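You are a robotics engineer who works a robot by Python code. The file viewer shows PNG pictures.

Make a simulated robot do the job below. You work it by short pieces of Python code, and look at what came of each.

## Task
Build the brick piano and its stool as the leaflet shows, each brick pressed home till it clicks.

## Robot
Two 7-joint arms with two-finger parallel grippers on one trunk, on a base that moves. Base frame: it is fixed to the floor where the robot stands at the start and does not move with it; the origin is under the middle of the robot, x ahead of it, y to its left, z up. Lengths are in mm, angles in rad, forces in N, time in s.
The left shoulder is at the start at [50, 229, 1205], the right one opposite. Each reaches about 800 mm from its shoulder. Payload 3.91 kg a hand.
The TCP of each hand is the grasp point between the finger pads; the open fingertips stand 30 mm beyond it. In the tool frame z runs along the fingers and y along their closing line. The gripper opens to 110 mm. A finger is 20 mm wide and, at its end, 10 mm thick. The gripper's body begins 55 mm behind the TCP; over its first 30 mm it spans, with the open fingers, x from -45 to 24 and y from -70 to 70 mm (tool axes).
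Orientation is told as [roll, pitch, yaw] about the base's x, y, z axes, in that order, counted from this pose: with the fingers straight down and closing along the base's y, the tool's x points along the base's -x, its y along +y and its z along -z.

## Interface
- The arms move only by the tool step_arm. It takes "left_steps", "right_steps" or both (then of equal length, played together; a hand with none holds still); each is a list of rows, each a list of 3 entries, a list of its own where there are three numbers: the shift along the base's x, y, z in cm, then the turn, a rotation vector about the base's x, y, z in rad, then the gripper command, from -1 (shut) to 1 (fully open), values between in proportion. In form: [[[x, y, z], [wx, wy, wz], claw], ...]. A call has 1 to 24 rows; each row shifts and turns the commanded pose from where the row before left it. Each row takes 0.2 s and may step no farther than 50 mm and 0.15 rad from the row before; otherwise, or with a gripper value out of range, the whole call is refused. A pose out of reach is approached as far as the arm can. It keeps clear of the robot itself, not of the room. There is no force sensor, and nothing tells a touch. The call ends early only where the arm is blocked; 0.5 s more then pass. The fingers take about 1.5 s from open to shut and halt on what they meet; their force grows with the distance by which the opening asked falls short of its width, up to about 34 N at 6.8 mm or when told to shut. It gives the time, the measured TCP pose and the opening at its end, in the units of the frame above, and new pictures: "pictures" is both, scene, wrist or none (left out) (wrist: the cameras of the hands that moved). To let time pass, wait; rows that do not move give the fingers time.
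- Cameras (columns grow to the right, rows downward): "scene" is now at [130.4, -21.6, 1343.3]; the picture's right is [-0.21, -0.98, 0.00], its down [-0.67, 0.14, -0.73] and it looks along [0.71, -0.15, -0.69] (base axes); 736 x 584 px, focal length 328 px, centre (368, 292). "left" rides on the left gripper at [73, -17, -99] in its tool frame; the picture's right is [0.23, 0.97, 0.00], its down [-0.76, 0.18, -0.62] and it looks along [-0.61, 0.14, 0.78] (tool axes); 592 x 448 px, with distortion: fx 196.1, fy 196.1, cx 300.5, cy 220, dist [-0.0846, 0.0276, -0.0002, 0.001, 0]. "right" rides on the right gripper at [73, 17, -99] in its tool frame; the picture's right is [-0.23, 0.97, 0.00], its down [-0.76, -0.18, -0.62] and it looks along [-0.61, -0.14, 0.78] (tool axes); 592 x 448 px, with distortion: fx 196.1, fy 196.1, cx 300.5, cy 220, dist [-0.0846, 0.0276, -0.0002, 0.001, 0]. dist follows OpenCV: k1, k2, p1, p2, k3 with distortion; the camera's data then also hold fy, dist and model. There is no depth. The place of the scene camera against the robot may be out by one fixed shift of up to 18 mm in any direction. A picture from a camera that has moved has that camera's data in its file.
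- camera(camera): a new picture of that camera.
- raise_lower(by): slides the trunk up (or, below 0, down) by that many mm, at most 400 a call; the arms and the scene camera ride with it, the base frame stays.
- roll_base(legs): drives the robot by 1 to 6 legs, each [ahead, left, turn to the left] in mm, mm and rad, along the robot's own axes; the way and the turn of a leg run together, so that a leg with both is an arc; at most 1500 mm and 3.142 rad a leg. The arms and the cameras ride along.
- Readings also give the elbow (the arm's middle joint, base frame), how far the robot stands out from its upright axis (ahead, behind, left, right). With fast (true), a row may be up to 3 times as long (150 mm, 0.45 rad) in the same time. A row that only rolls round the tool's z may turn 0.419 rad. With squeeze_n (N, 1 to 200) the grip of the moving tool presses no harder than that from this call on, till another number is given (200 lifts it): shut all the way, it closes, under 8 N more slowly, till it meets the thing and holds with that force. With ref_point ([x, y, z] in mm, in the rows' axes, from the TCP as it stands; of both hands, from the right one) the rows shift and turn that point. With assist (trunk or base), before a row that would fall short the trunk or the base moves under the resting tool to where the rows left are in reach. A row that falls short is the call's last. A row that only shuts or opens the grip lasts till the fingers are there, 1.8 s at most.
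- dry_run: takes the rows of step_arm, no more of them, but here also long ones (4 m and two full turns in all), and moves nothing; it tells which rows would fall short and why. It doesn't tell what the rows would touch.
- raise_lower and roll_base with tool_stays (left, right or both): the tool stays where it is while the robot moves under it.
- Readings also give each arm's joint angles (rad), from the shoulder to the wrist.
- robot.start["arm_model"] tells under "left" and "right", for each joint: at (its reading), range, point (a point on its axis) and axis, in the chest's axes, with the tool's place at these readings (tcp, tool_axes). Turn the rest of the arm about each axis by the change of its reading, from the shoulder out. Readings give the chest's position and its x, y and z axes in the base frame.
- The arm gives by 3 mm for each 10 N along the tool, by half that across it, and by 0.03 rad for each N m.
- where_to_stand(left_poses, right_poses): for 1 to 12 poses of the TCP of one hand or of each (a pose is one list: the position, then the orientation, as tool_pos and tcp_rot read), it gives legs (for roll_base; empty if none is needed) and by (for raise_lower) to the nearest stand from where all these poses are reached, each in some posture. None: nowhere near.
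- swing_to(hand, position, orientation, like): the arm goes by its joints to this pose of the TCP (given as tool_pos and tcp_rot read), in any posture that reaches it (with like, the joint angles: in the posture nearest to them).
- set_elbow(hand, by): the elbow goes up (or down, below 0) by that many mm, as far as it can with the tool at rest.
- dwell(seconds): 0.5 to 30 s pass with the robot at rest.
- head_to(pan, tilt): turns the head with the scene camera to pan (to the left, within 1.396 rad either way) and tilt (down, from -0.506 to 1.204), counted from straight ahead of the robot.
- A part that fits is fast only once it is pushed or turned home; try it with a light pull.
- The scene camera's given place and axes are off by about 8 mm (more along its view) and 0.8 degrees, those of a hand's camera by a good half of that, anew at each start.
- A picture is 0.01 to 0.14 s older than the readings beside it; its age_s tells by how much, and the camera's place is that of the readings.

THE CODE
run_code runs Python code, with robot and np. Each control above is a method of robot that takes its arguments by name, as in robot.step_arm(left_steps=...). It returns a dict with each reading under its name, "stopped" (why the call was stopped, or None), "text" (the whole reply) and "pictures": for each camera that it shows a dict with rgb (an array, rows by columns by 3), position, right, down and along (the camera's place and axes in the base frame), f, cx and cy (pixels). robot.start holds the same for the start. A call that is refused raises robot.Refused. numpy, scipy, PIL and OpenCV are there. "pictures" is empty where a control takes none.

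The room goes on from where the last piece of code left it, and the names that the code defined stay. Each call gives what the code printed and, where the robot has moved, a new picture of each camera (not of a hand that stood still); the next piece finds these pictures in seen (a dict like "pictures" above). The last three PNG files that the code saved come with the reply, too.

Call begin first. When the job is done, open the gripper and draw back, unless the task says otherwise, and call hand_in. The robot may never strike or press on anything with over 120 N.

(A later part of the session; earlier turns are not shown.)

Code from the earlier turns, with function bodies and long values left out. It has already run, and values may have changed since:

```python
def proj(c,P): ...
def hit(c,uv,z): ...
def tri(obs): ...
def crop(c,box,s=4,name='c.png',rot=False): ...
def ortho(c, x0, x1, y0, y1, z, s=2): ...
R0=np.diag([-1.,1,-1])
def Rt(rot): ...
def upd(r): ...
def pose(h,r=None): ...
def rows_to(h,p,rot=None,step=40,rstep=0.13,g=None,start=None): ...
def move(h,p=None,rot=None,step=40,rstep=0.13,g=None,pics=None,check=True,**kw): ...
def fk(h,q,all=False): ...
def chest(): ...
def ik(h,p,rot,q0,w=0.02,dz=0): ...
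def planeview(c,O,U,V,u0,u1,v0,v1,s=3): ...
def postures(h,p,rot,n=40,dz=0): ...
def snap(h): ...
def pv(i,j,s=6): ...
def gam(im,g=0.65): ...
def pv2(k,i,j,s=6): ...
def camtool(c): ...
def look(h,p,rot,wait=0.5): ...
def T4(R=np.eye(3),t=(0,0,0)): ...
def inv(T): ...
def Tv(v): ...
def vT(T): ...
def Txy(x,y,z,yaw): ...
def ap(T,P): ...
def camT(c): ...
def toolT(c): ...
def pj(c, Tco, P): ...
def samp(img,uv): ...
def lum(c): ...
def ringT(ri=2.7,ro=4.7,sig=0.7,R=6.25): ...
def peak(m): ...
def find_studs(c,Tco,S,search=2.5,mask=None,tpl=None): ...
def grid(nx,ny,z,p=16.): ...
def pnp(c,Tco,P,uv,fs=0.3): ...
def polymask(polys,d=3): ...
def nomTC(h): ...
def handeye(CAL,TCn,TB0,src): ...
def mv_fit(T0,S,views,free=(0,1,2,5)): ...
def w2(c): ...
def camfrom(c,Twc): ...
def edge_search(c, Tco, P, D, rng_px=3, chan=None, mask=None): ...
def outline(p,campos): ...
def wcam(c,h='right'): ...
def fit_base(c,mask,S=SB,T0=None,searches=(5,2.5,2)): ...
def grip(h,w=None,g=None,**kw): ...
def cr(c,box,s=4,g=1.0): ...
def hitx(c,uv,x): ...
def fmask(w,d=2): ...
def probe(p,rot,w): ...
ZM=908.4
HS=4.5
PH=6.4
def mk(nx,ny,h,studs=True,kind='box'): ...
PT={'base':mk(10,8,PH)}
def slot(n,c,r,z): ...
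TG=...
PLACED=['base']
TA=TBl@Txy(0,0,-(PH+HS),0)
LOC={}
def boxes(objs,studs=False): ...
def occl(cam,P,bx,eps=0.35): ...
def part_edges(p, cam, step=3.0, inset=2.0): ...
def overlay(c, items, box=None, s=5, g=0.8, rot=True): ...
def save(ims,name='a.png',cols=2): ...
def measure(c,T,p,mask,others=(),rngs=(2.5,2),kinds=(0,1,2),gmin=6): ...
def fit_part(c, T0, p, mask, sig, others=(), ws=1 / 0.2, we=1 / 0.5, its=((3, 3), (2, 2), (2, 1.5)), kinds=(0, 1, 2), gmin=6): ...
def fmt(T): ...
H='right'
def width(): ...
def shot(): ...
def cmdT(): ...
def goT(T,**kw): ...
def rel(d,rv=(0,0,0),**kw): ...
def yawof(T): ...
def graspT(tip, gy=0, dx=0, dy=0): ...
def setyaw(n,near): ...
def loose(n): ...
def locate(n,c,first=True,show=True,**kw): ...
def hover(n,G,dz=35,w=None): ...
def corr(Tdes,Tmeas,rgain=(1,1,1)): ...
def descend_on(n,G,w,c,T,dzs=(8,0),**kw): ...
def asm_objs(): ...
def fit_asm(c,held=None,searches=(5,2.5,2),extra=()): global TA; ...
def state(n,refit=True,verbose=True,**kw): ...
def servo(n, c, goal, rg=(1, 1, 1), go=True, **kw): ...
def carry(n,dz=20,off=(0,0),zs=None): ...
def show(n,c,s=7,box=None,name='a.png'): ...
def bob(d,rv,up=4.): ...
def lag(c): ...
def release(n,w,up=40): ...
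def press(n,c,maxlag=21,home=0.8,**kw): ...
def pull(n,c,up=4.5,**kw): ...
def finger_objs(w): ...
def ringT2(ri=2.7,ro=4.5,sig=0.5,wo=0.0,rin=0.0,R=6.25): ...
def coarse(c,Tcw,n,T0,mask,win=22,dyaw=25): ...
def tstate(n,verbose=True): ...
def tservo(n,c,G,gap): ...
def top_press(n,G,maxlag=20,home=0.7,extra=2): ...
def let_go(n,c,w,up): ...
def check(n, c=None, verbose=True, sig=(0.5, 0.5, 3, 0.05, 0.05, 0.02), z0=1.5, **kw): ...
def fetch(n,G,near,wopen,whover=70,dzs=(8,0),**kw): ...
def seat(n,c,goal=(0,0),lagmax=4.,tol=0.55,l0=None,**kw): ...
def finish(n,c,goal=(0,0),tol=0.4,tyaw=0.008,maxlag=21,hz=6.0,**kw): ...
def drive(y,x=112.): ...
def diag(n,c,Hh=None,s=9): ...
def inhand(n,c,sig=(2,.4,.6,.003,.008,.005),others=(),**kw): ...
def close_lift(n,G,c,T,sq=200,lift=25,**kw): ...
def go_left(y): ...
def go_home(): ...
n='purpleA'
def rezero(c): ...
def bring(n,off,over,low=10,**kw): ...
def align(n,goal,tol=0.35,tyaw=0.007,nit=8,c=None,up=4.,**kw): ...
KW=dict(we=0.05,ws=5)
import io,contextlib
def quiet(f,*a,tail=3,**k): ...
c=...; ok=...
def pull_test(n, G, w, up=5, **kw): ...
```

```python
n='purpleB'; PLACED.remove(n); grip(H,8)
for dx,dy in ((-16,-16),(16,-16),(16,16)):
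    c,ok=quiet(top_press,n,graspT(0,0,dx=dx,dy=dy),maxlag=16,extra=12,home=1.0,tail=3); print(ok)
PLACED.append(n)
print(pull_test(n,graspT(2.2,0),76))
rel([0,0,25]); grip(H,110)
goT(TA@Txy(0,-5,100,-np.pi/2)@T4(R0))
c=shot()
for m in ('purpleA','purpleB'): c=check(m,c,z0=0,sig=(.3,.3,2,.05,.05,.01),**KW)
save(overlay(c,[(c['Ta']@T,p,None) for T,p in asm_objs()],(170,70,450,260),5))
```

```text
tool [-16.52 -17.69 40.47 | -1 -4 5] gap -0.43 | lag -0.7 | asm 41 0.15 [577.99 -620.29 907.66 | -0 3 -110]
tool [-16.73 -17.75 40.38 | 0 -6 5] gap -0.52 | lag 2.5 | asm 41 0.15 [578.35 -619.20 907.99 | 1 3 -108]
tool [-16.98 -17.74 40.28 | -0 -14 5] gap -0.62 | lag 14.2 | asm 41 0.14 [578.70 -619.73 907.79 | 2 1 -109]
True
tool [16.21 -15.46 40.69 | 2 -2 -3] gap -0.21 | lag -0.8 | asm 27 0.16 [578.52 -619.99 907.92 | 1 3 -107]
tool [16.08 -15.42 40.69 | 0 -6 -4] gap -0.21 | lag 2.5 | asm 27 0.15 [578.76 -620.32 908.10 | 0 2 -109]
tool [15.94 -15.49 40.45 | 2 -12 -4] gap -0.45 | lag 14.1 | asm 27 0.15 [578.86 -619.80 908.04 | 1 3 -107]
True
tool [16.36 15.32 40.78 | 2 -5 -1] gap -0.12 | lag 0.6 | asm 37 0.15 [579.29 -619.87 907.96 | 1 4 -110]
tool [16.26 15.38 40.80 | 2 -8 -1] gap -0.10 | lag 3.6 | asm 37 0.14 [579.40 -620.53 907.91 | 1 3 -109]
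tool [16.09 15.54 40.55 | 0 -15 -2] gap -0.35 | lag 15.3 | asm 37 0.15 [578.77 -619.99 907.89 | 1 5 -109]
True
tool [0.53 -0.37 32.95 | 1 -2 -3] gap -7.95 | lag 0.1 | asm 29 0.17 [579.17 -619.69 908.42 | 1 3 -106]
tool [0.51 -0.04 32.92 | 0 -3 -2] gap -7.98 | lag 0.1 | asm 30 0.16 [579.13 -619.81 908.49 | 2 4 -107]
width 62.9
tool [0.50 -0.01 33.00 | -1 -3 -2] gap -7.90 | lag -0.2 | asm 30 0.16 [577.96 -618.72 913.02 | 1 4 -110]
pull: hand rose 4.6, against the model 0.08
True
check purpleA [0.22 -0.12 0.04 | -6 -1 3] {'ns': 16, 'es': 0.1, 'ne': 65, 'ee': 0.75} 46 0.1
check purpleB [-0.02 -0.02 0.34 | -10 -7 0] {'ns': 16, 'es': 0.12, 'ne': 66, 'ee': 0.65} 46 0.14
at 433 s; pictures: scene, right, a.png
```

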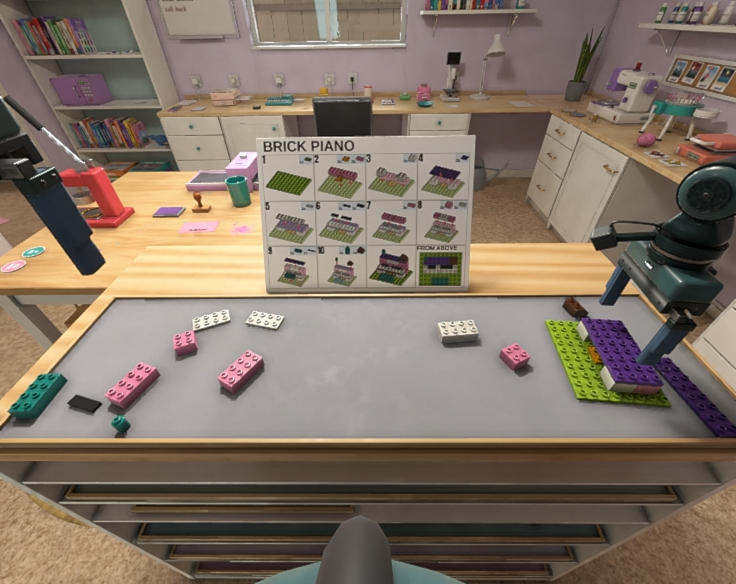

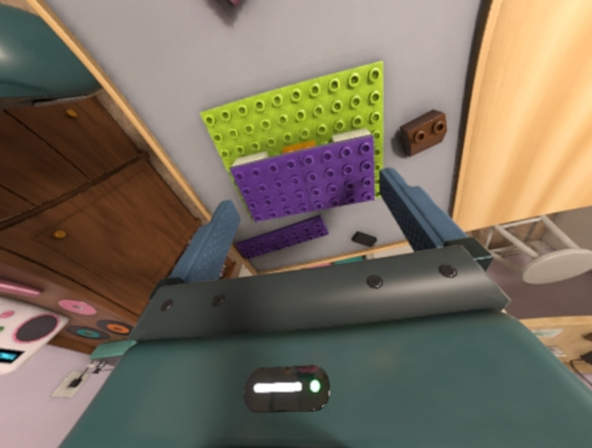

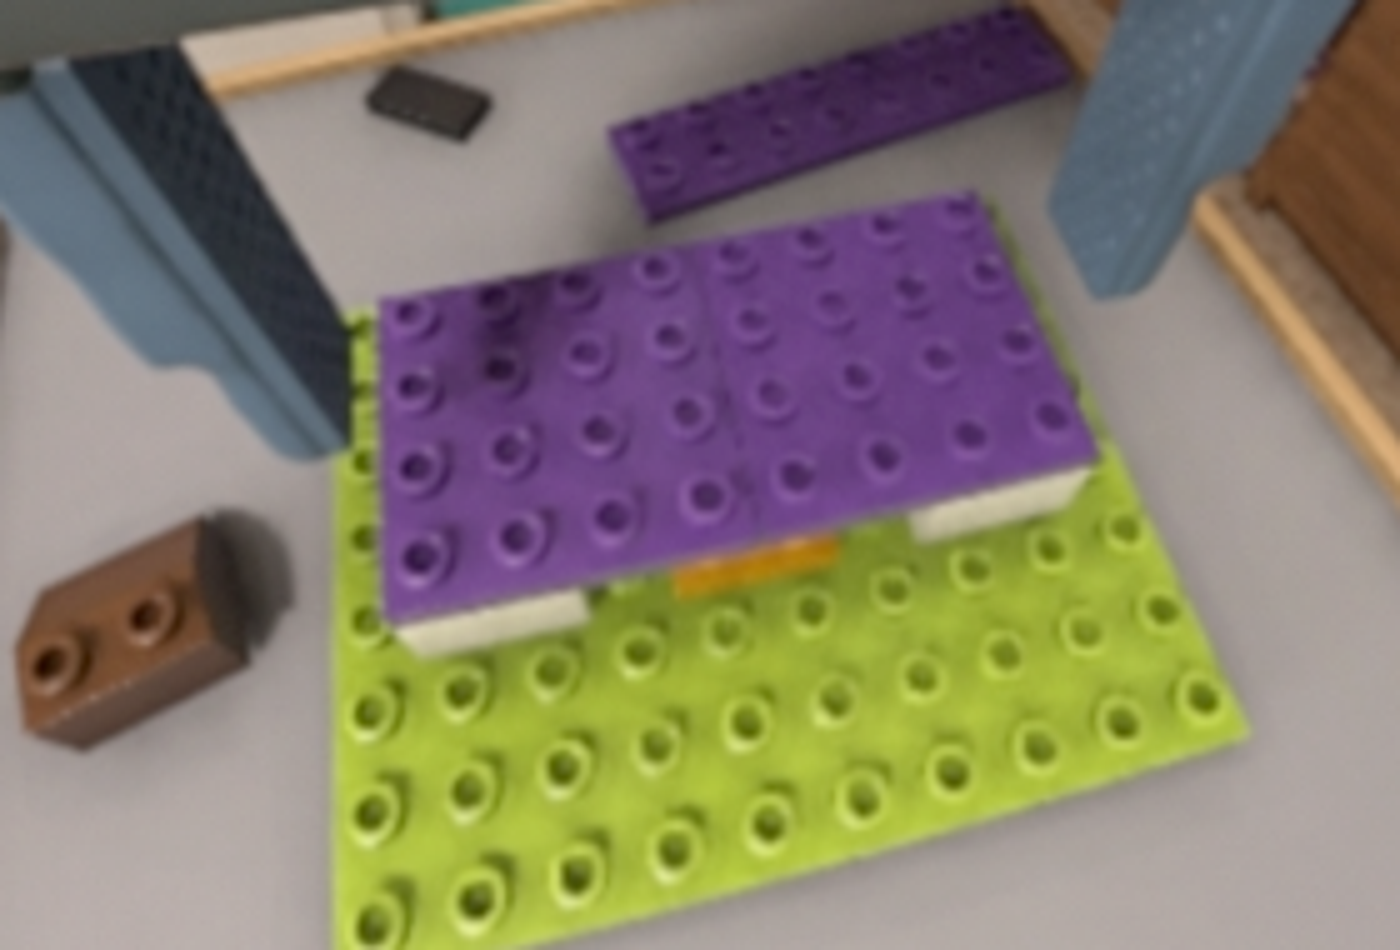

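```python
go_left(0)
n='wplateB'; G=graspT(2.2,0)
c,T,im=fetch(n,G,1.35,48)
c,T=descend_on(n,G,46,c,T,dzs=(8,3,0))
c=close_lift(n,G,c,T)
save([im,diag(n,c,s=6)])
```

```text
base at [112.0, 0.8, 0.006]
wplateB at [670.47 -47.93 908.79 | -0 1 1318] score 0.18 {'ns': 8, 'es': 0.12, 'ne': 53, 'ee': 0.11}
 dz 8 tool in part [1.19 -0.22 40.88 | -6 -7 2] read z 948.8
 dz 3 tool in part [-0.56 0.46 35.80 | 0 3 5] read z 944.2
 dz 0 tool in part [-0.53 -0.57 32.04 | 0 4 -4] read z 940.2
shut: width 30.6 read z 941.0 [0.45 0.32 31.89 | 0 1 3] {'ns': 7, 'es': 0.59, 'ne': 57, 'ee': 0.14}
held: tool in part [0.30 0.32 32.12 | -0 1 4] {'ns': 8, 'es': 0.38, 'ne': 59, 'ee': 0.19} width 30.6
at 447 s; pictures: scene, right, left, a.png
```

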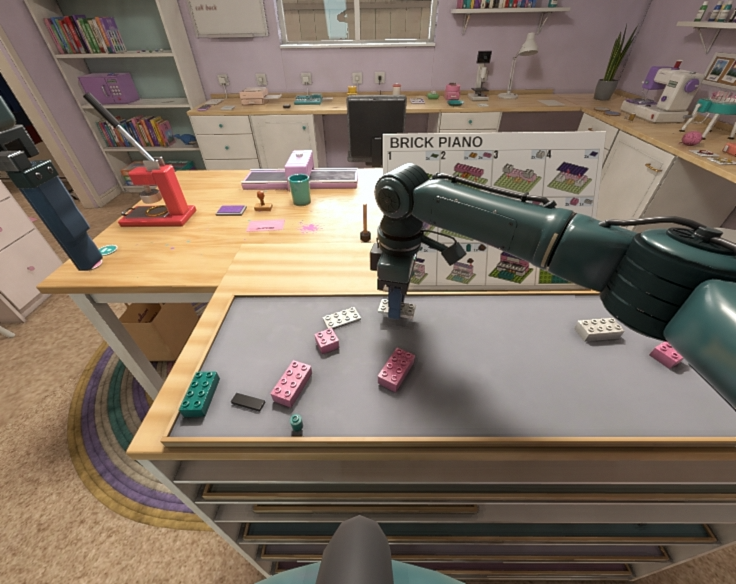

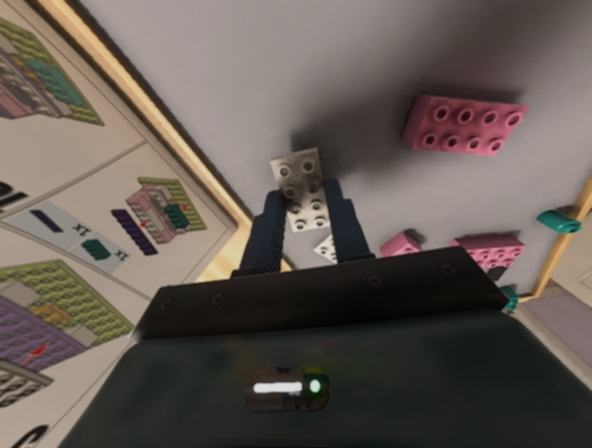

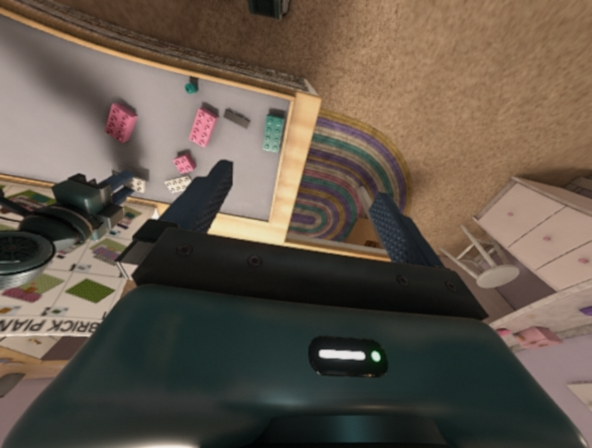

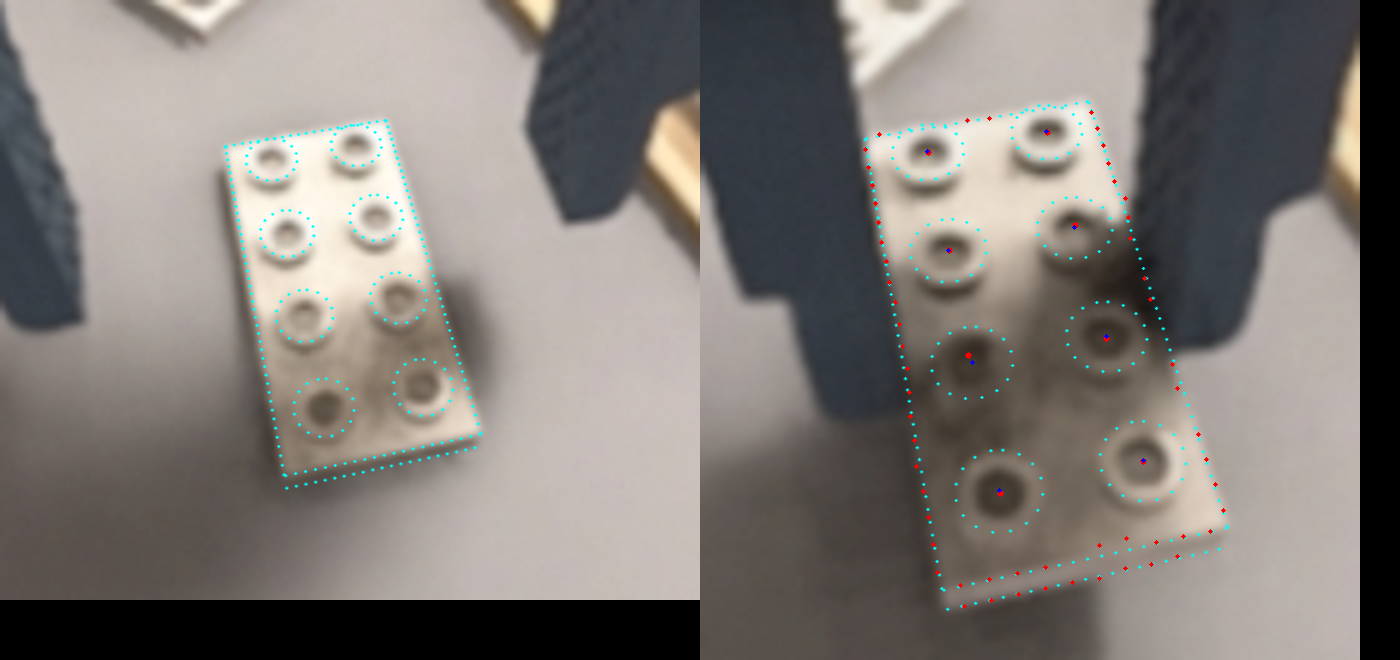

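```python
def seat(n,c,goal=(0,0),lagmax=4.,tol=0.65,l0=None,**kw):
    l0=lag(c) if l0 is None else l0
    l0=float(np.clip(l0,-1.0,2.0)); goal=np.array(goal[:2],float); stuck=0
    for k in range(20):
        e=c['E'][:2,3]-goal; load=lag(c)-l0
        if c['E'][2,3]<0.8: break
        if np.abs(e).max()<tol or stuck>=3:
            if load>lagmax-1: break
            rel([0,0,-1.3]); c=state(n,**kw)
        else:
            d=-(inv(c['Tcw'])@c['Ta']@TG[n])[:3,:2]@e; d[2]=0
            if load>1.5: rel([0,0,load-0.7])
            rel(d*0.6+[0,0,-0.3]); c=state(n,**kw)
            stuck=stuck+1 if np.abs(c['E'][:2,3]-goal-e).max()<0.2 else 0
    c['l0']=l0; return c
go_home()
c=bring(n,(0,0),12,low=12,**KW)
c,ok=align(n,(0,-0.1,6.0),tol=0.5,c=c,nit=5,**KW); print(ok)
c=seat(n,c,(0,-0.1),lagmax=3.5,**KW)
show(n,c,s=7)
```

```text
base at [113.8, -239.0, -0.009]
E [-1.03 -3.64 16.60 | -16 -2 -8] | hand [0.44 0.12 32.18 | -0 2 1] | lag -2.0 | asm 40 0.14 [577.54 -619.78 907.88 | 1 4 -108] (8, 0.1, 57, 0.17)
E [0.36 -0.20 11.61 | 1 1 2] | hand [0.43 0.14 32.20 | -0 2 2] | lag -1.7 | asm 41 0.12 [577.48 -619.51 908.59 | 1 5 -111] (8, 0.09, 56, 0.2)
E [-0.39 1.26 6.18 | -0 0 1] | hand [0.42 0.12 32.20 | -0 2 1] | lag 0.7 | asm 41 0.14 [577.93 -618.98 908.14 | 1 4 -109] (8, 0.09, 59, 0.15)
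E [-0.39 1.21 6.12 | -0 1 1] | hand [0.42 0.12 32.18 | -0 2 1] | lag 0.9 | asm 41 0.13 [578.01 -619.14 908.22 | 1 4 -109] (8, 0.1, 58, 0.15)
E [-0.31 0.12 6.09 | -1 1 1] | hand [0.43 0.12 32.18 | -0 2 1] | lag 0.7 | asm 41 0.14 [577.33 -619.94 907.83 | 1 2 -110] (8, 0.09, 60, 0.16)
True
E [-0.33 0.11 5.00 | -0 -0 1] | hand [0.42 0.12 32.19 | -0 2 2] | lag 0.6 | asm 41 0.14 [576.69 -619.41 907.56 | 2 4 -110] (8, 0.09, 62, 0.17)
E [-0.32 -0.07 4.32 | -1 0 -0] | hand [0.43 0.12 32.18 | -0 2 2] | lag 1.4 | asm 41 0.15 [577.06 -619.28 907.72 | 1 2 -109] (8, 0.1, 62, 0.16)
E [-0.28 -0.08 3.76 | 1 -0 -1] | hand [0.44 0.11 32.18 | 0 2 1] | lag 2.5 | asm 41 0.15 [577.41 -620.55 908.15 | 2 4 -108] (8, 0.09, 61, 0.15)
E [-0.29 -0.03 3.65 | -1 -2 -1] | hand [0.43 0.11 32.19 | -0 2 1] | lag 3.8 | asm 41 0.16 [577.57 -621.37 908.14 | 1 3 -108] (8, 0.08, 61, 0.19)
at 464 s; pictures: scene, right, left, a.png
```

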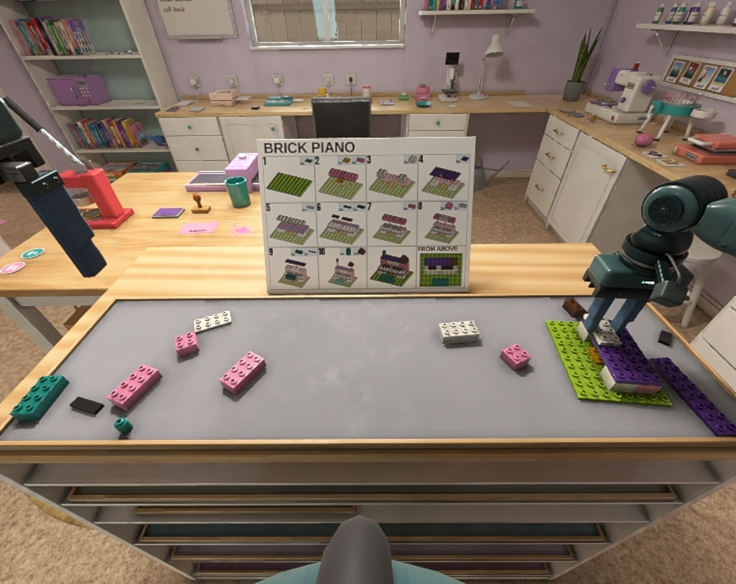

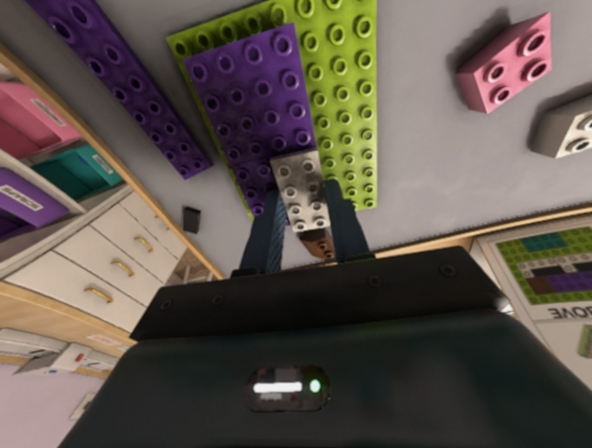

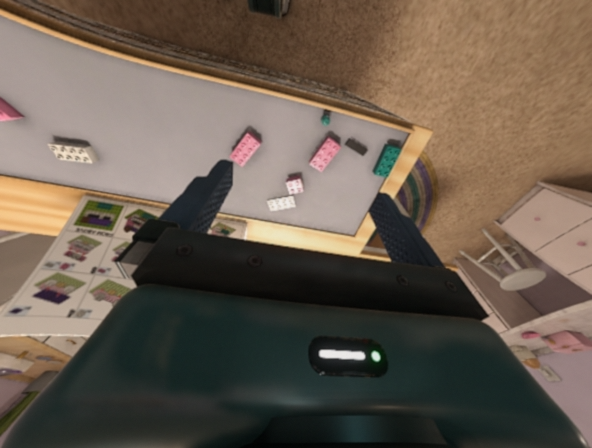

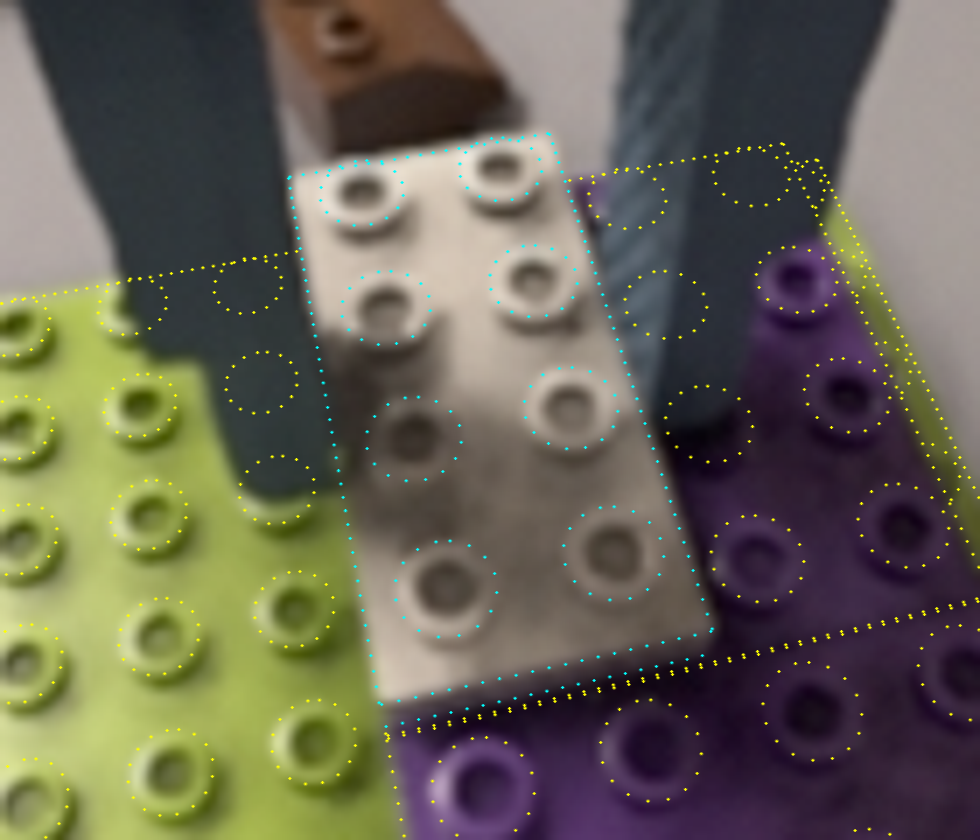

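```python
def let_go(n,c,w,up):
    rel([0,0,max(0,lag(c)-c.get('l0',1)-0.5)],step=3); grip(H,w); rel([0,0,up],step=5)
let_go(n,c,37,16); grip(H,70)
c=check(n,z0=3,sig=(.6,.6,3,.1,.1,.02),**KW); im1=show(n,c,s=5,name=None)
if np.abs(c['E'][:2,3]).max()<0.9:
    grip(H,8)
    c,ok=top_press(n,graspT(0,0),maxlag=20,extra=3,home=0.7); print('home',ok)
    grip(H,70); rel([0,0,8]); c=check(n,z0=0.5,sig=(.4,.4,3,.1,.1,.02),**KW)
save([im1,show(n,c,s=5,name=None)])
```

```text
check wplateB [0.03 -0.04 3.16 | 6 -4 -0] {'ns': 8, 'es': 0.09, 'ne': 56, 'ee': 0.34} 42 0.14
tool [-0.13 -0.28 51.08 | 0 0 0] gap 10.18 | lag 0.7 | asm 47 0.15 [577.30 -620.35 908.47 | 2 4 -108]
tool [-0.22 0.59 51.20 | -0 0 -0] gap 10.30 | lag 2.0 | asm 48 0.16 [576.58 -619.25 908.41 | 1 3 -106]
tool [-0.25 -0.05 45.87 | -1 1 -0] gap 4.97 | lag 1.9 | asm 47 0.12 [577.07 -620.33 908.85 | 2 4 -105]
tool [0.40 0.63 43.88 | -0 -1 -0] gap 2.98 | lag 1.6 | asm 47 0.13 [577.88 -619.33 907.60 | 1 4 -108]
tool [0.34 0.64 43.72 | -1 -3 -1] gap 2.82 | lag 4.5 | asm 47 0.12 [577.85 -619.35 907.62 | 1 4 -108]
tool [0.36 0.62 43.57 | -1 -2 -1] gap 2.67 | lag 7.4 | asm 47 0.13 [577.88 -619.34 907.64 | 1 3 -108]
tool [0.39 0.62 43.45 | 0 -2 -1] gap 2.55 | lag 10.2 | asm 47 0.13 [577.90 -619.33 907.60 | 1 3 -108]
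tool [0.46 0.60 41.53 | 0 -1 -0] gap 0.63 | lag 11.7 | asm 46 0.12 [577.60 -619.63 907.93 | 2 2 -108]
tool [0.31 0.61 40.49 | 0 -4 -1] gap -0.41 | lag 14.1 | asm 46 0.15 [576.47 -620.00 908.37 | 2 3 -109]
home True
check wplateB [-0.00 -0.06 -0.06 | -1 -8 0] {'ns': 8, 'es': 0.08, 'ne': 54, 'ee': 0.35} 44 0.15
at 475 s; pictures: scene, right, a.png
```

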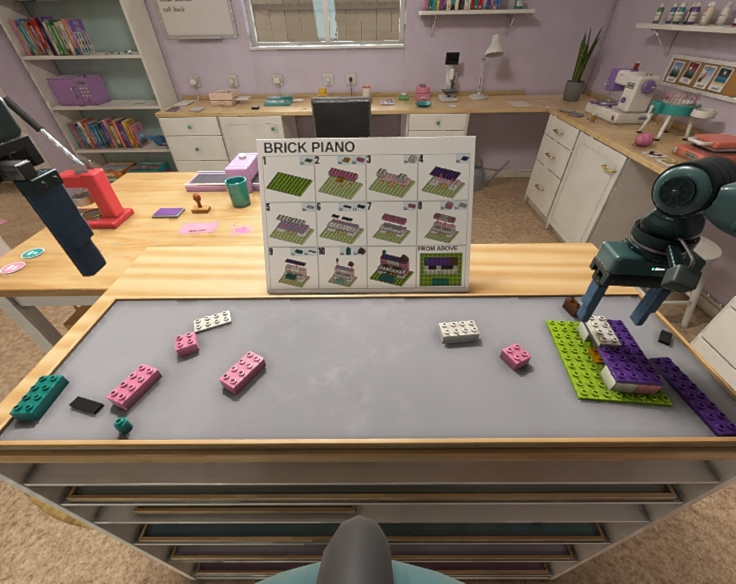

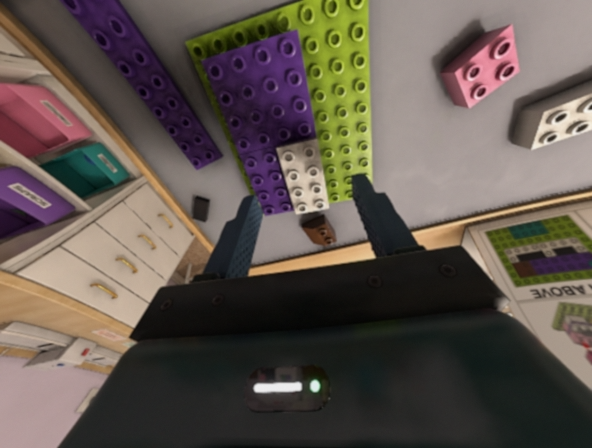

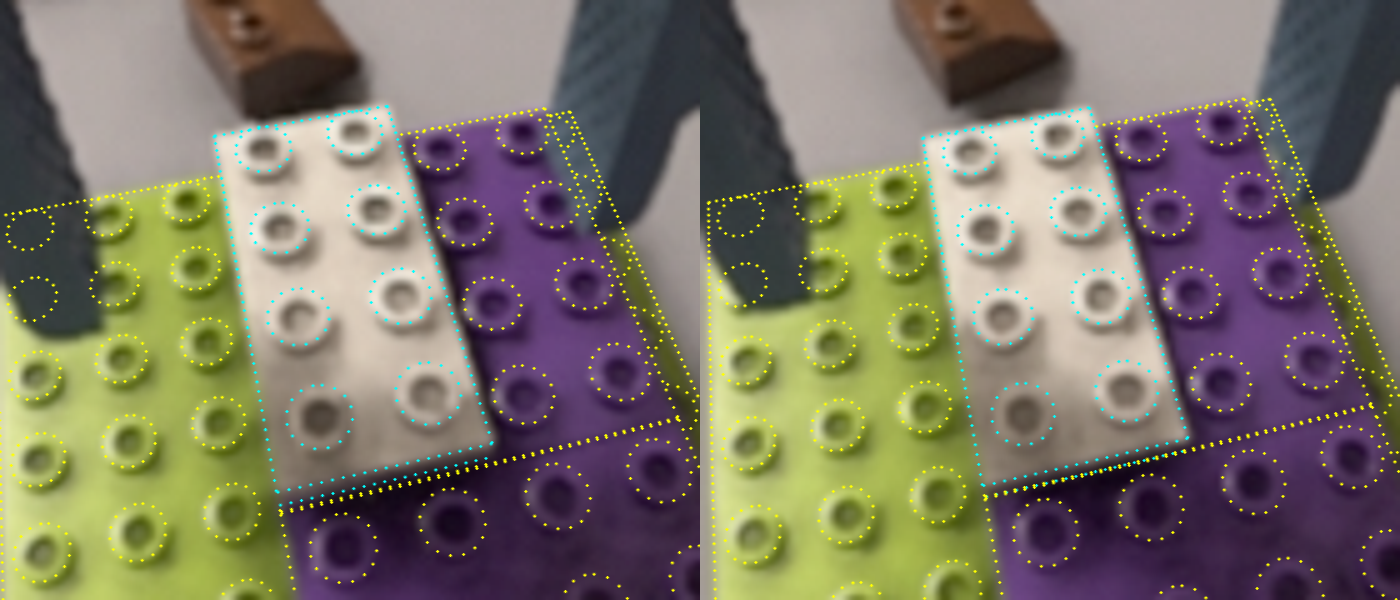

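```python
grip(H,8)
for dx in (16,-15):
    c,ok=quiet(top_press,n,graspT(0,0,dx=dx),maxlag=10,extra=7,home=1.0,tail=2); print(ok)
print(pull_test(n,graspT(7.3,0),38))
PLACED.append(n)
go_left(60)
n='wplateA'; G=graspT(2.2,0)
c,T,im=fetch(n,G,2.0,48); save(im)
print(fmt(LOC['pink22a']), ap(inv(LOC[n]),ap(LOC['pink22a'],[[16,16,0],[16,-16,0],[-16,16,0],[-16,-16,0]])))
```

```text
tool [16.25 0.82 40.69 | -2 -4 -1] gap -0.21 | lag 3.5 | asm 44 0.16 [577.25 -620.43 907.89 | 2 3 -108]
tool [16.09 0.72 40.66 | -1 -9 -1] gap -0.24 | lag 10.3 | asm 44 0.16 [578.04 -620.73 907.96 | 1 3 -108]
True
tool [-13.64 -1.50 40.51 | -1 -7 -0] gap -0.39 | lag 5.9 | asm 52 0.14 [577.39 -619.49 908.22 | 2 4 -109]
tool [-13.69 -1.50 40.46 | -1 -9 -1] gap -0.44 | lag 10.6 | asm 52 0.14 [577.39 -619.48 908.19 | 2 4 -109]
True
tool [0.32 0.68 37.47 | -1 -4 7] gap -3.43 | lag 0.8 | asm 39 0.16 [576.98 -620.43 907.61 | -0 3 -109]
tool [0.45 0.16 37.35 | -2 -3 5] gap -3.55 | lag 0.8 | asm 42 0.14 [576.96 -619.91 907.72 | 0 3 -106]
width 24.4
tool [0.45 0.12 37.35 | -1 -3 4] gap -3.55 | lag 0.3 | asm 42 0.14 [577.54 -620.95 912.20 | 1 2 -106]
pull: hand rose 4.5, against the model 0.00
True
base at [106.9, 60.6, -0.008]
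wplateA at [671.12 53.05 908.27 | -1 2 2005] score 0.15 {'ns': 8, 'es': 0.18, 'ne': 53, 'ee': 0.17}
[613.28 73.32 908.40 | 0 0 478] [[59.42 28.66  0.  ]
 [27.45 27.26  0.  ]
 [58.01 60.63  0.  ]
 [26.04 59.22  0.  ]]
at 504 s; pictures: scene, right, left, a.png
```

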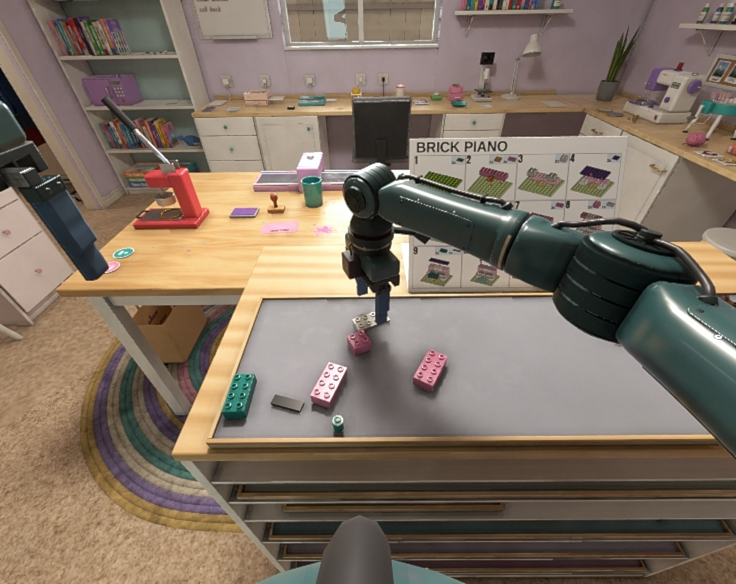

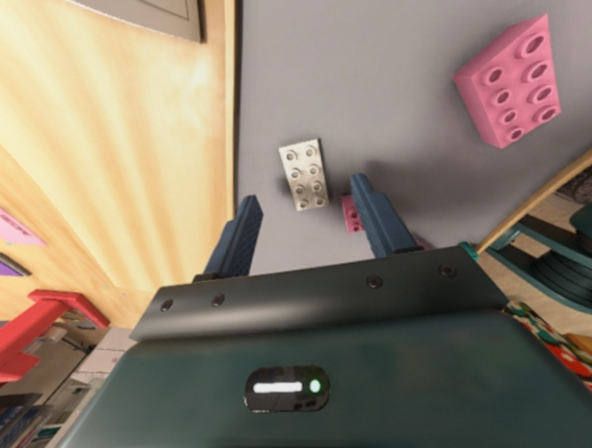

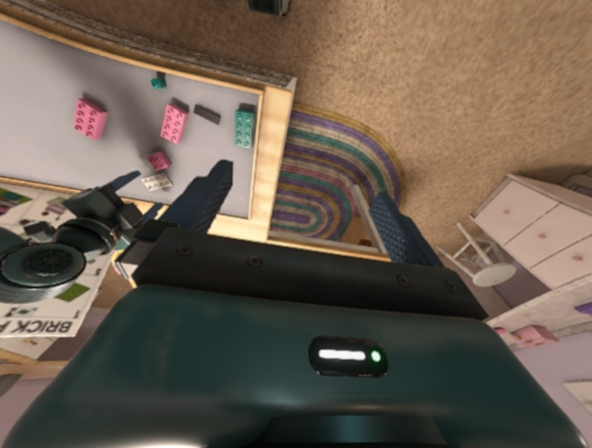

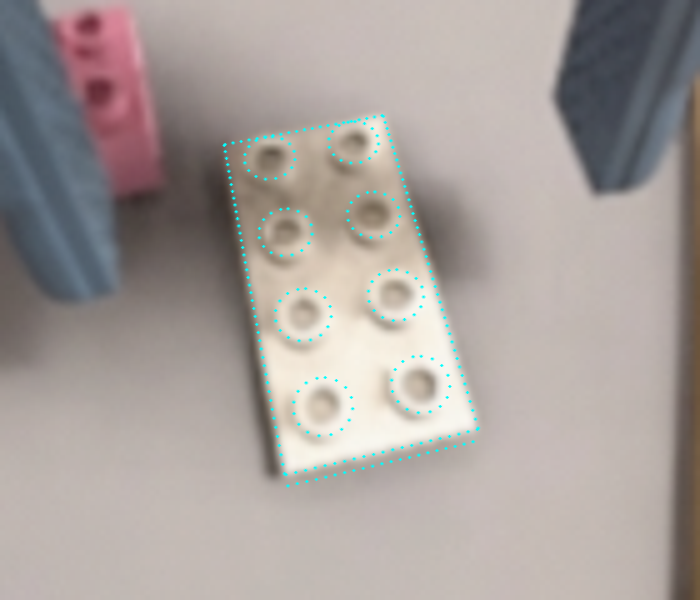

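```python
c,T=descend_on(n,G,46,c,T,dzs=(8,3,0))
c=close_lift(n,G,c,T)
go_home()
c=bring(n,(-2,0),14,low=14,**KW)
servo(n,c,(-1.5,0,5.9)); c=state(n,**KW)
c,ok=align(n,(-0.15,-0.1,5.4),tol=0.6,c=c,up=0,nit=4,**KW); print(ok)
c=seat(n,c,(0,-0.1),lagmax=3.5,**KW)
show(n,c,s=7)
```

```text
dz 8 tool in part [-0.71 -0.27 38.53 | -2 -2 -2] read z 947.3
 dz 3 tool in part [0.52 0.17 35.62 | -4 -2 -4] read z 944.1
 dz 0 tool in part [0.55 0.07 32.13 | -4 -3 -1] read z 940.3
shut: width 30.8 read z 940.8 [0.41 0.46 32.18 | -1 -5 6] {'ns': 8, 'es': 0.53, 'ne': 49, 'ee': 0.23}
held: tool in part [0.26 0.41 32.52 | -1 -5 4] {'ns': 8, 'es': 0.33, 'ne': 58, 'ee': 0.18} width 30.8
base at [114.1, -235.4, -0.002]
E [-3.31 -0.56 23.58 | -24 3 -11] | hand [0.31 0.15 32.62 | -1 -3 0] | lag 2.9 | asm 29 0.1 [577.59 -620.02 907.67 | -0 -0 -105] (8, 0.07, 53, 0.26)
E [-0.51 -0.39 14.57 | -1 1 -3] | hand [0.29 0.16 32.66 | -1 -3 1] | lag 4.0 | asm 26 0.08 [577.80 -620.24 908.03 | 0 1 -103] (8, 0.08, 57, 0.22)
E [-1.97 -0.41 12.56 | -0 1 -2] | hand [0.30 0.16 32.65 | -1 -3 1] | lag 3.2 | asm 25 0.12 [578.27 -620.27 908.85 | 0 1 -105] (8, 0.07, 55, 0.16)
E [-1.32 -0.47 6.65 | -1 -8 5] | hand [0.30 0.17 32.64 | -1 -4 0] | lag 1.4 | asm 25 0.09 [577.72 -620.93 908.48 | -0 1 -103] (8, 0.08, 55, 0.3)
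E [-1.19 0.58 5.59 | -1 -7 6] | hand [0.29 0.16 32.67 | -1 -4 0] | lag -0.5 | asm 27 0.08 [577.66 -621.15 906.78 | -0 1 -105] (8, 0.08, 55, 0.34)
E [-0.12 0.15 5.07 | -1 -8 6] | hand [0.29 0.16 32.65 | -1 -4 0] | lag 0.9 | asm 29 0.13 [577.05 -620.89 908.69 | -1 2 -106] (8, 0.08, 55, 0.2)
True
E [-0.03 0.11 4.24 | -1 -9 6] | hand [0.29 0.16 32.65 | -1 -4 0] | lag 0.4 | asm 26 0.1 [577.00 -619.91 907.67 | -0 2 -104] (8, 0.07, 54, 0.25)
E [0.10 0.05 3.85 | 0 -8 5] | hand [0.29 0.16 32.66 | -1 -4 0] | lag 1.3 | asm 26 0.09 [576.85 -620.00 907.73 | -1 2 -104] (8, 0.09, 55, 0.26)
E [0.06 -0.03 3.61 | -0 -7 1] | hand [0.30 0.16 32.65 | -1 -4 0] | lag 2.7 | asm 25 0.09 [576.84 -619.74 908.11 | -0 1 -103] (8, 0.08, 55, 0.28)
E [0.06 -0.01 3.58 | -1 -8 1] | hand [0.30 0.16 32.66 | -1 -4 0] | lag 3.9 | asm 25 0.09 [576.88 -619.75 908.02 | 0 1 -103] (8, 0.08, 55, 0.26)
at 525 s; pictures: scene, right, left, a.png
```

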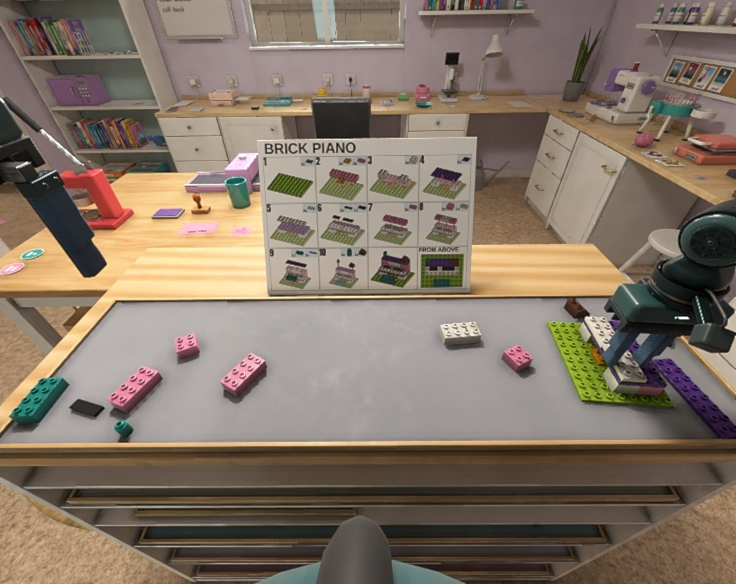

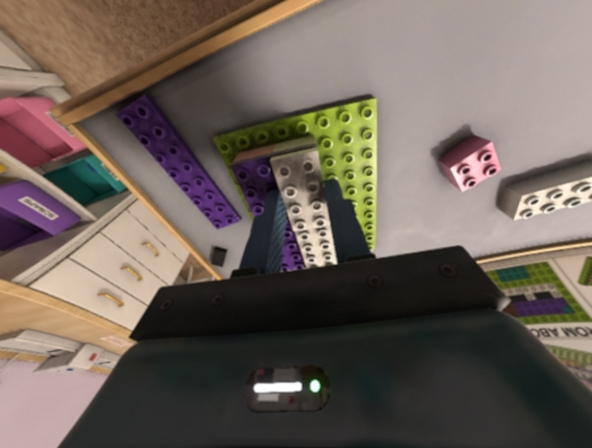

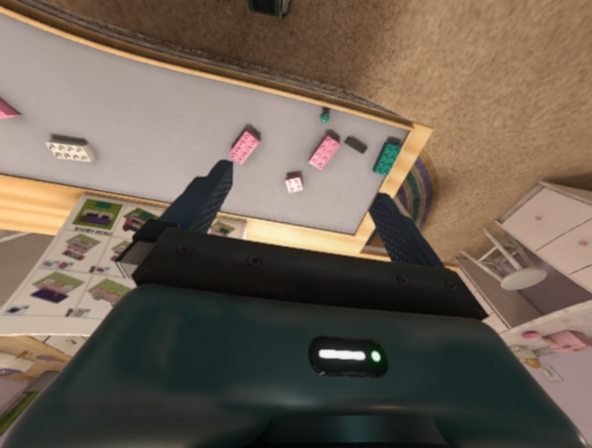

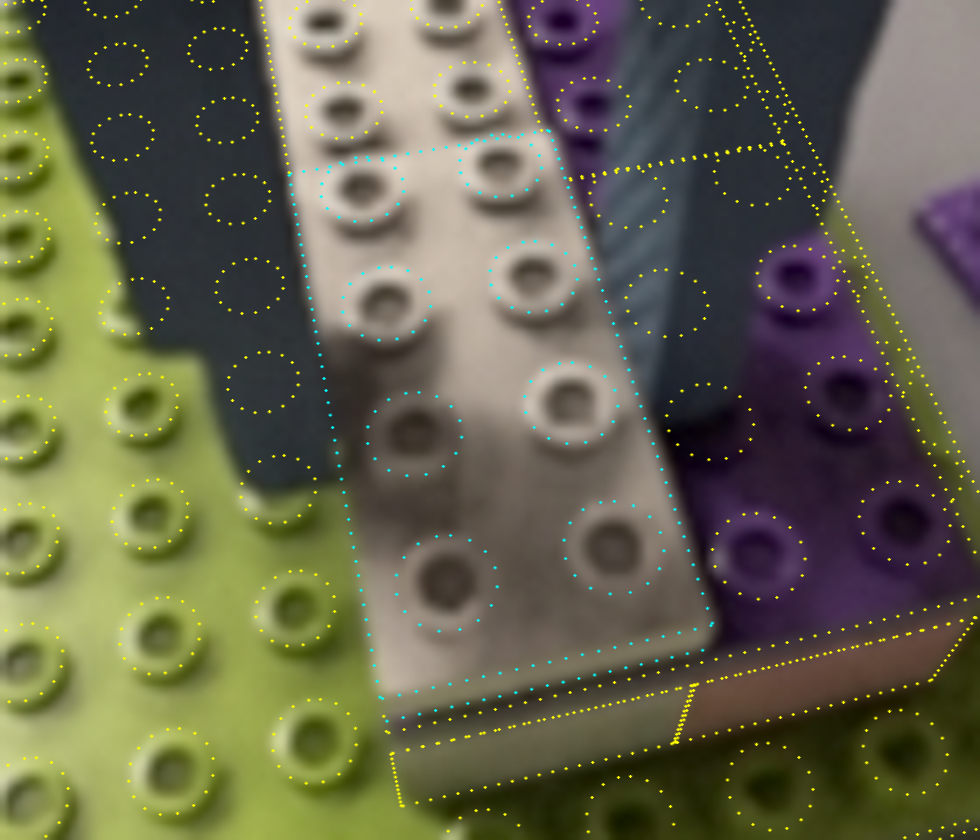

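```python
let_go(n,c,37,16); grip(H,70)
c=check(n,z0=3,sig=(.6,.6,3,.1,.1,.02),**KW); im1=show(n,c,s=5,name=None)
if np.abs(c['E'][:2,3]).max()<0.9:
    grip(H,8)
    c,ok=top_press(n,graspT(0,0),maxlag=20,extra=3,home=0.5); print('home',ok)
    for dx in (-16,15):
        c,ok=quiet(top_press,n,graspT(0,0,dx=dx),maxlag=10,extra=7,home=1.0,tail=2); print(ok)
    print(pull_test(n,graspT(7.3,0),38))
    grip(H,70); rel([0,0,8]); c=check(n,z0=0.5,sig=(.4,.4,3,.1,.1,.02),**KW)
save([im1,show(n,c,s=5,name=None)])
```

```text
check wplateA [0.05 -0.13 3.53 | -11 -3 -0] {'ns': 8, 'es': 0.06, 'ne': 54, 'ee': 0.27} 45 0.12
tool [1.14 -0.21 50.29 | -2 -11 0] gap 9.39 | lag -0.6 | asm 35 0.09 [577.46 -621.17 907.87 | -0 2 -101]
tool [0.32 0.74 50.38 | -1 -2 0] gap 9.48 | lag 0.5 | asm 35 0.09 [576.30 -621.06 908.57 | -0 1 -102]
tool [-0.79 -0.22 46.42 | -1 -2 -0] gap 5.52 | lag 0.3 | asm 35 0.1 [577.52 -620.60 908.37 | -0 1 -102]
tool [-0.77 -0.15 43.75 | -2 -3 0] gap 2.85 | lag -0.1 | asm 35 0.09 [576.60 -621.32 907.62 | -1 1 -100]
tool [-0.80 -0.14 43.71 | -2 -5 -0] gap 2.81 | lag 2.9 | asm 35 0.1 [576.65 -621.34 907.64 | -1 1 -100]
tool [-0.82 -0.13 43.70 | -3 -6 -0] gap 2.80 | lag 6.6 | asm 35 0.11 [576.83 -621.40 908.38 | -0 -0 -101]
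tool [-0.92 -0.06 43.29 | -3 -9 -1] gap 2.39 | lag 9.2 | asm 35 0.11 [576.77 -621.39 908.39 | -0 1 -101]
tool [-1.02 -0.10 40.78 | -3 -9 -1] gap -0.12 | lag 8.6 | asm 34 0.1 [577.60 -620.47 907.28 | -1 2 -101]
tool [-1.12 -0.09 40.66 | -4 -12 -0] gap -0.24 | lag 11.9 | asm 34 0.1 [578.41 -619.70 907.70 | -0 -0 -102]
home True
tool [-14.77 0.03 40.43 | 2 -5 -1] gap -0.47 | lag 3.2 | asm 30 0.12 [577.92 -620.73 908.13 | 0 -0 -103]
tool [-14.94 0.16 40.55 | -2 -9 -1] gap -0.35 | lag 9.4 | asm 30 0.09 [578.13 -620.66 907.14 | 0 1 -103]
True
tool [14.48 0.64 40.83 | 2 -4 1] gap -0.07 | lag 4.0 | asm 37 0.09 [577.56 -620.46 908.62 | -0 1 -104]
tool [14.46 0.63 40.28 | 2 -8 0] gap -0.62 | lag 10.5 | asm 37 0.09 [577.50 -620.13 909.08 | -0 1 -102]
True
tool [1.13 0.75 36.76 | 4 1 -7] gap -4.14 | lag 0.7 | asm 25 0.1 [577.37 -619.28 908.38 | -1 2 -106]
tool [0.86 0.02 36.83 | 3 1 -1] gap -4.07 | lag 0.7 | asm 27 0.08 [577.59 -618.49 908.28 | 0 1 -111]
width 24.4
tool [0.85 0.02 36.87 | 3 1 -1] gap -4.03 | lag -0.4 | asm 27 0.08 [576.48 -620.35 912.20 | 0 2 -108]
pull: hand rose 4.0, against the model 0.04
True
check wplateA [0.08 0.08 0.02 | 8 5 -1] {'ns': 8, 'es': 0.04, 'ne': 56, 'ee': 0.47} 47 0.12
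at 552 s; pictures: scene, right, a.png
```

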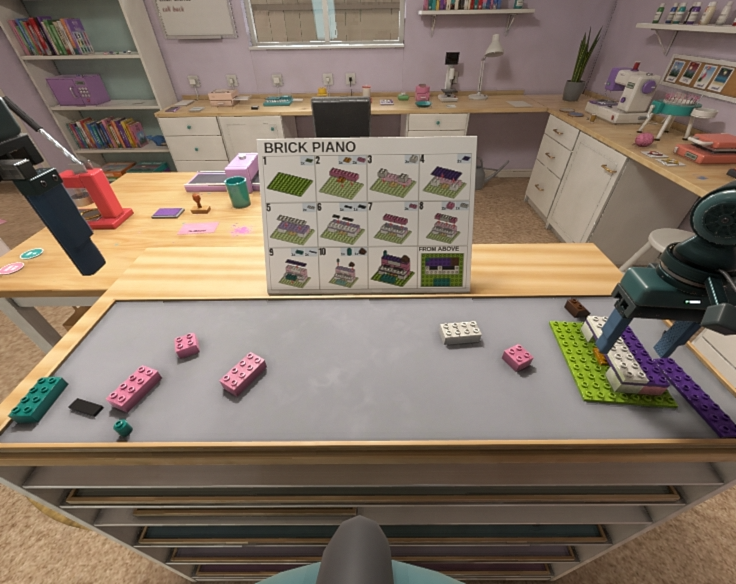

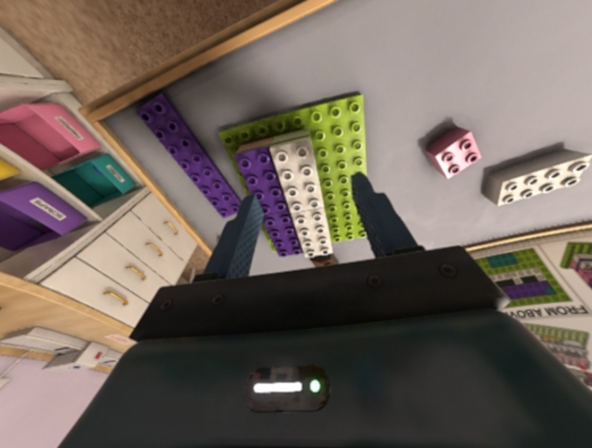

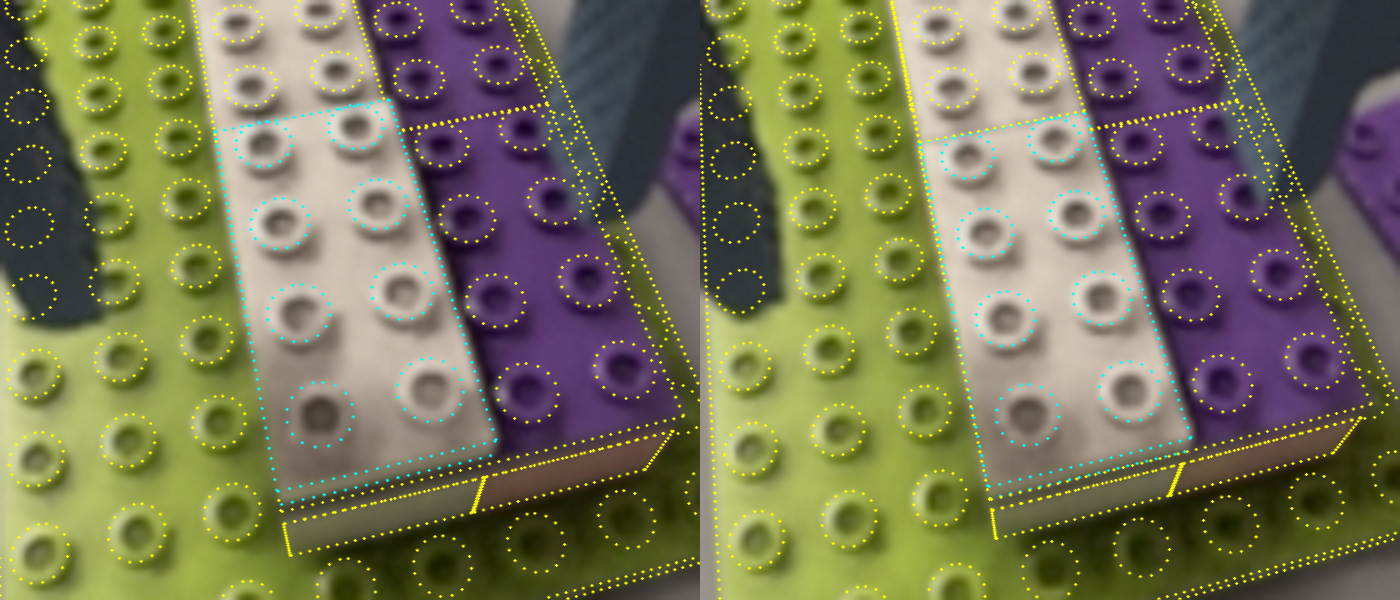

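```python
PLACED.append(n)
n='black12'; G=graspT(1.8,0)
SAFE=1030
setyaw(n,-0.8); hover(n,G,35,w=60)
c=shot()
cc=camfrom(c,inv(c['Tcw'])); p0=LOC[n][:3,3]
save(ortho(cc,p0[0]-60,p0[0]+60,p0[1]-60,p0[1]+60,ZM+PH,6)); print(p0)
```

```text
[ 618.37 -754.27  908.4 ]
at 555 s; pictures: scene, right, a.png
```

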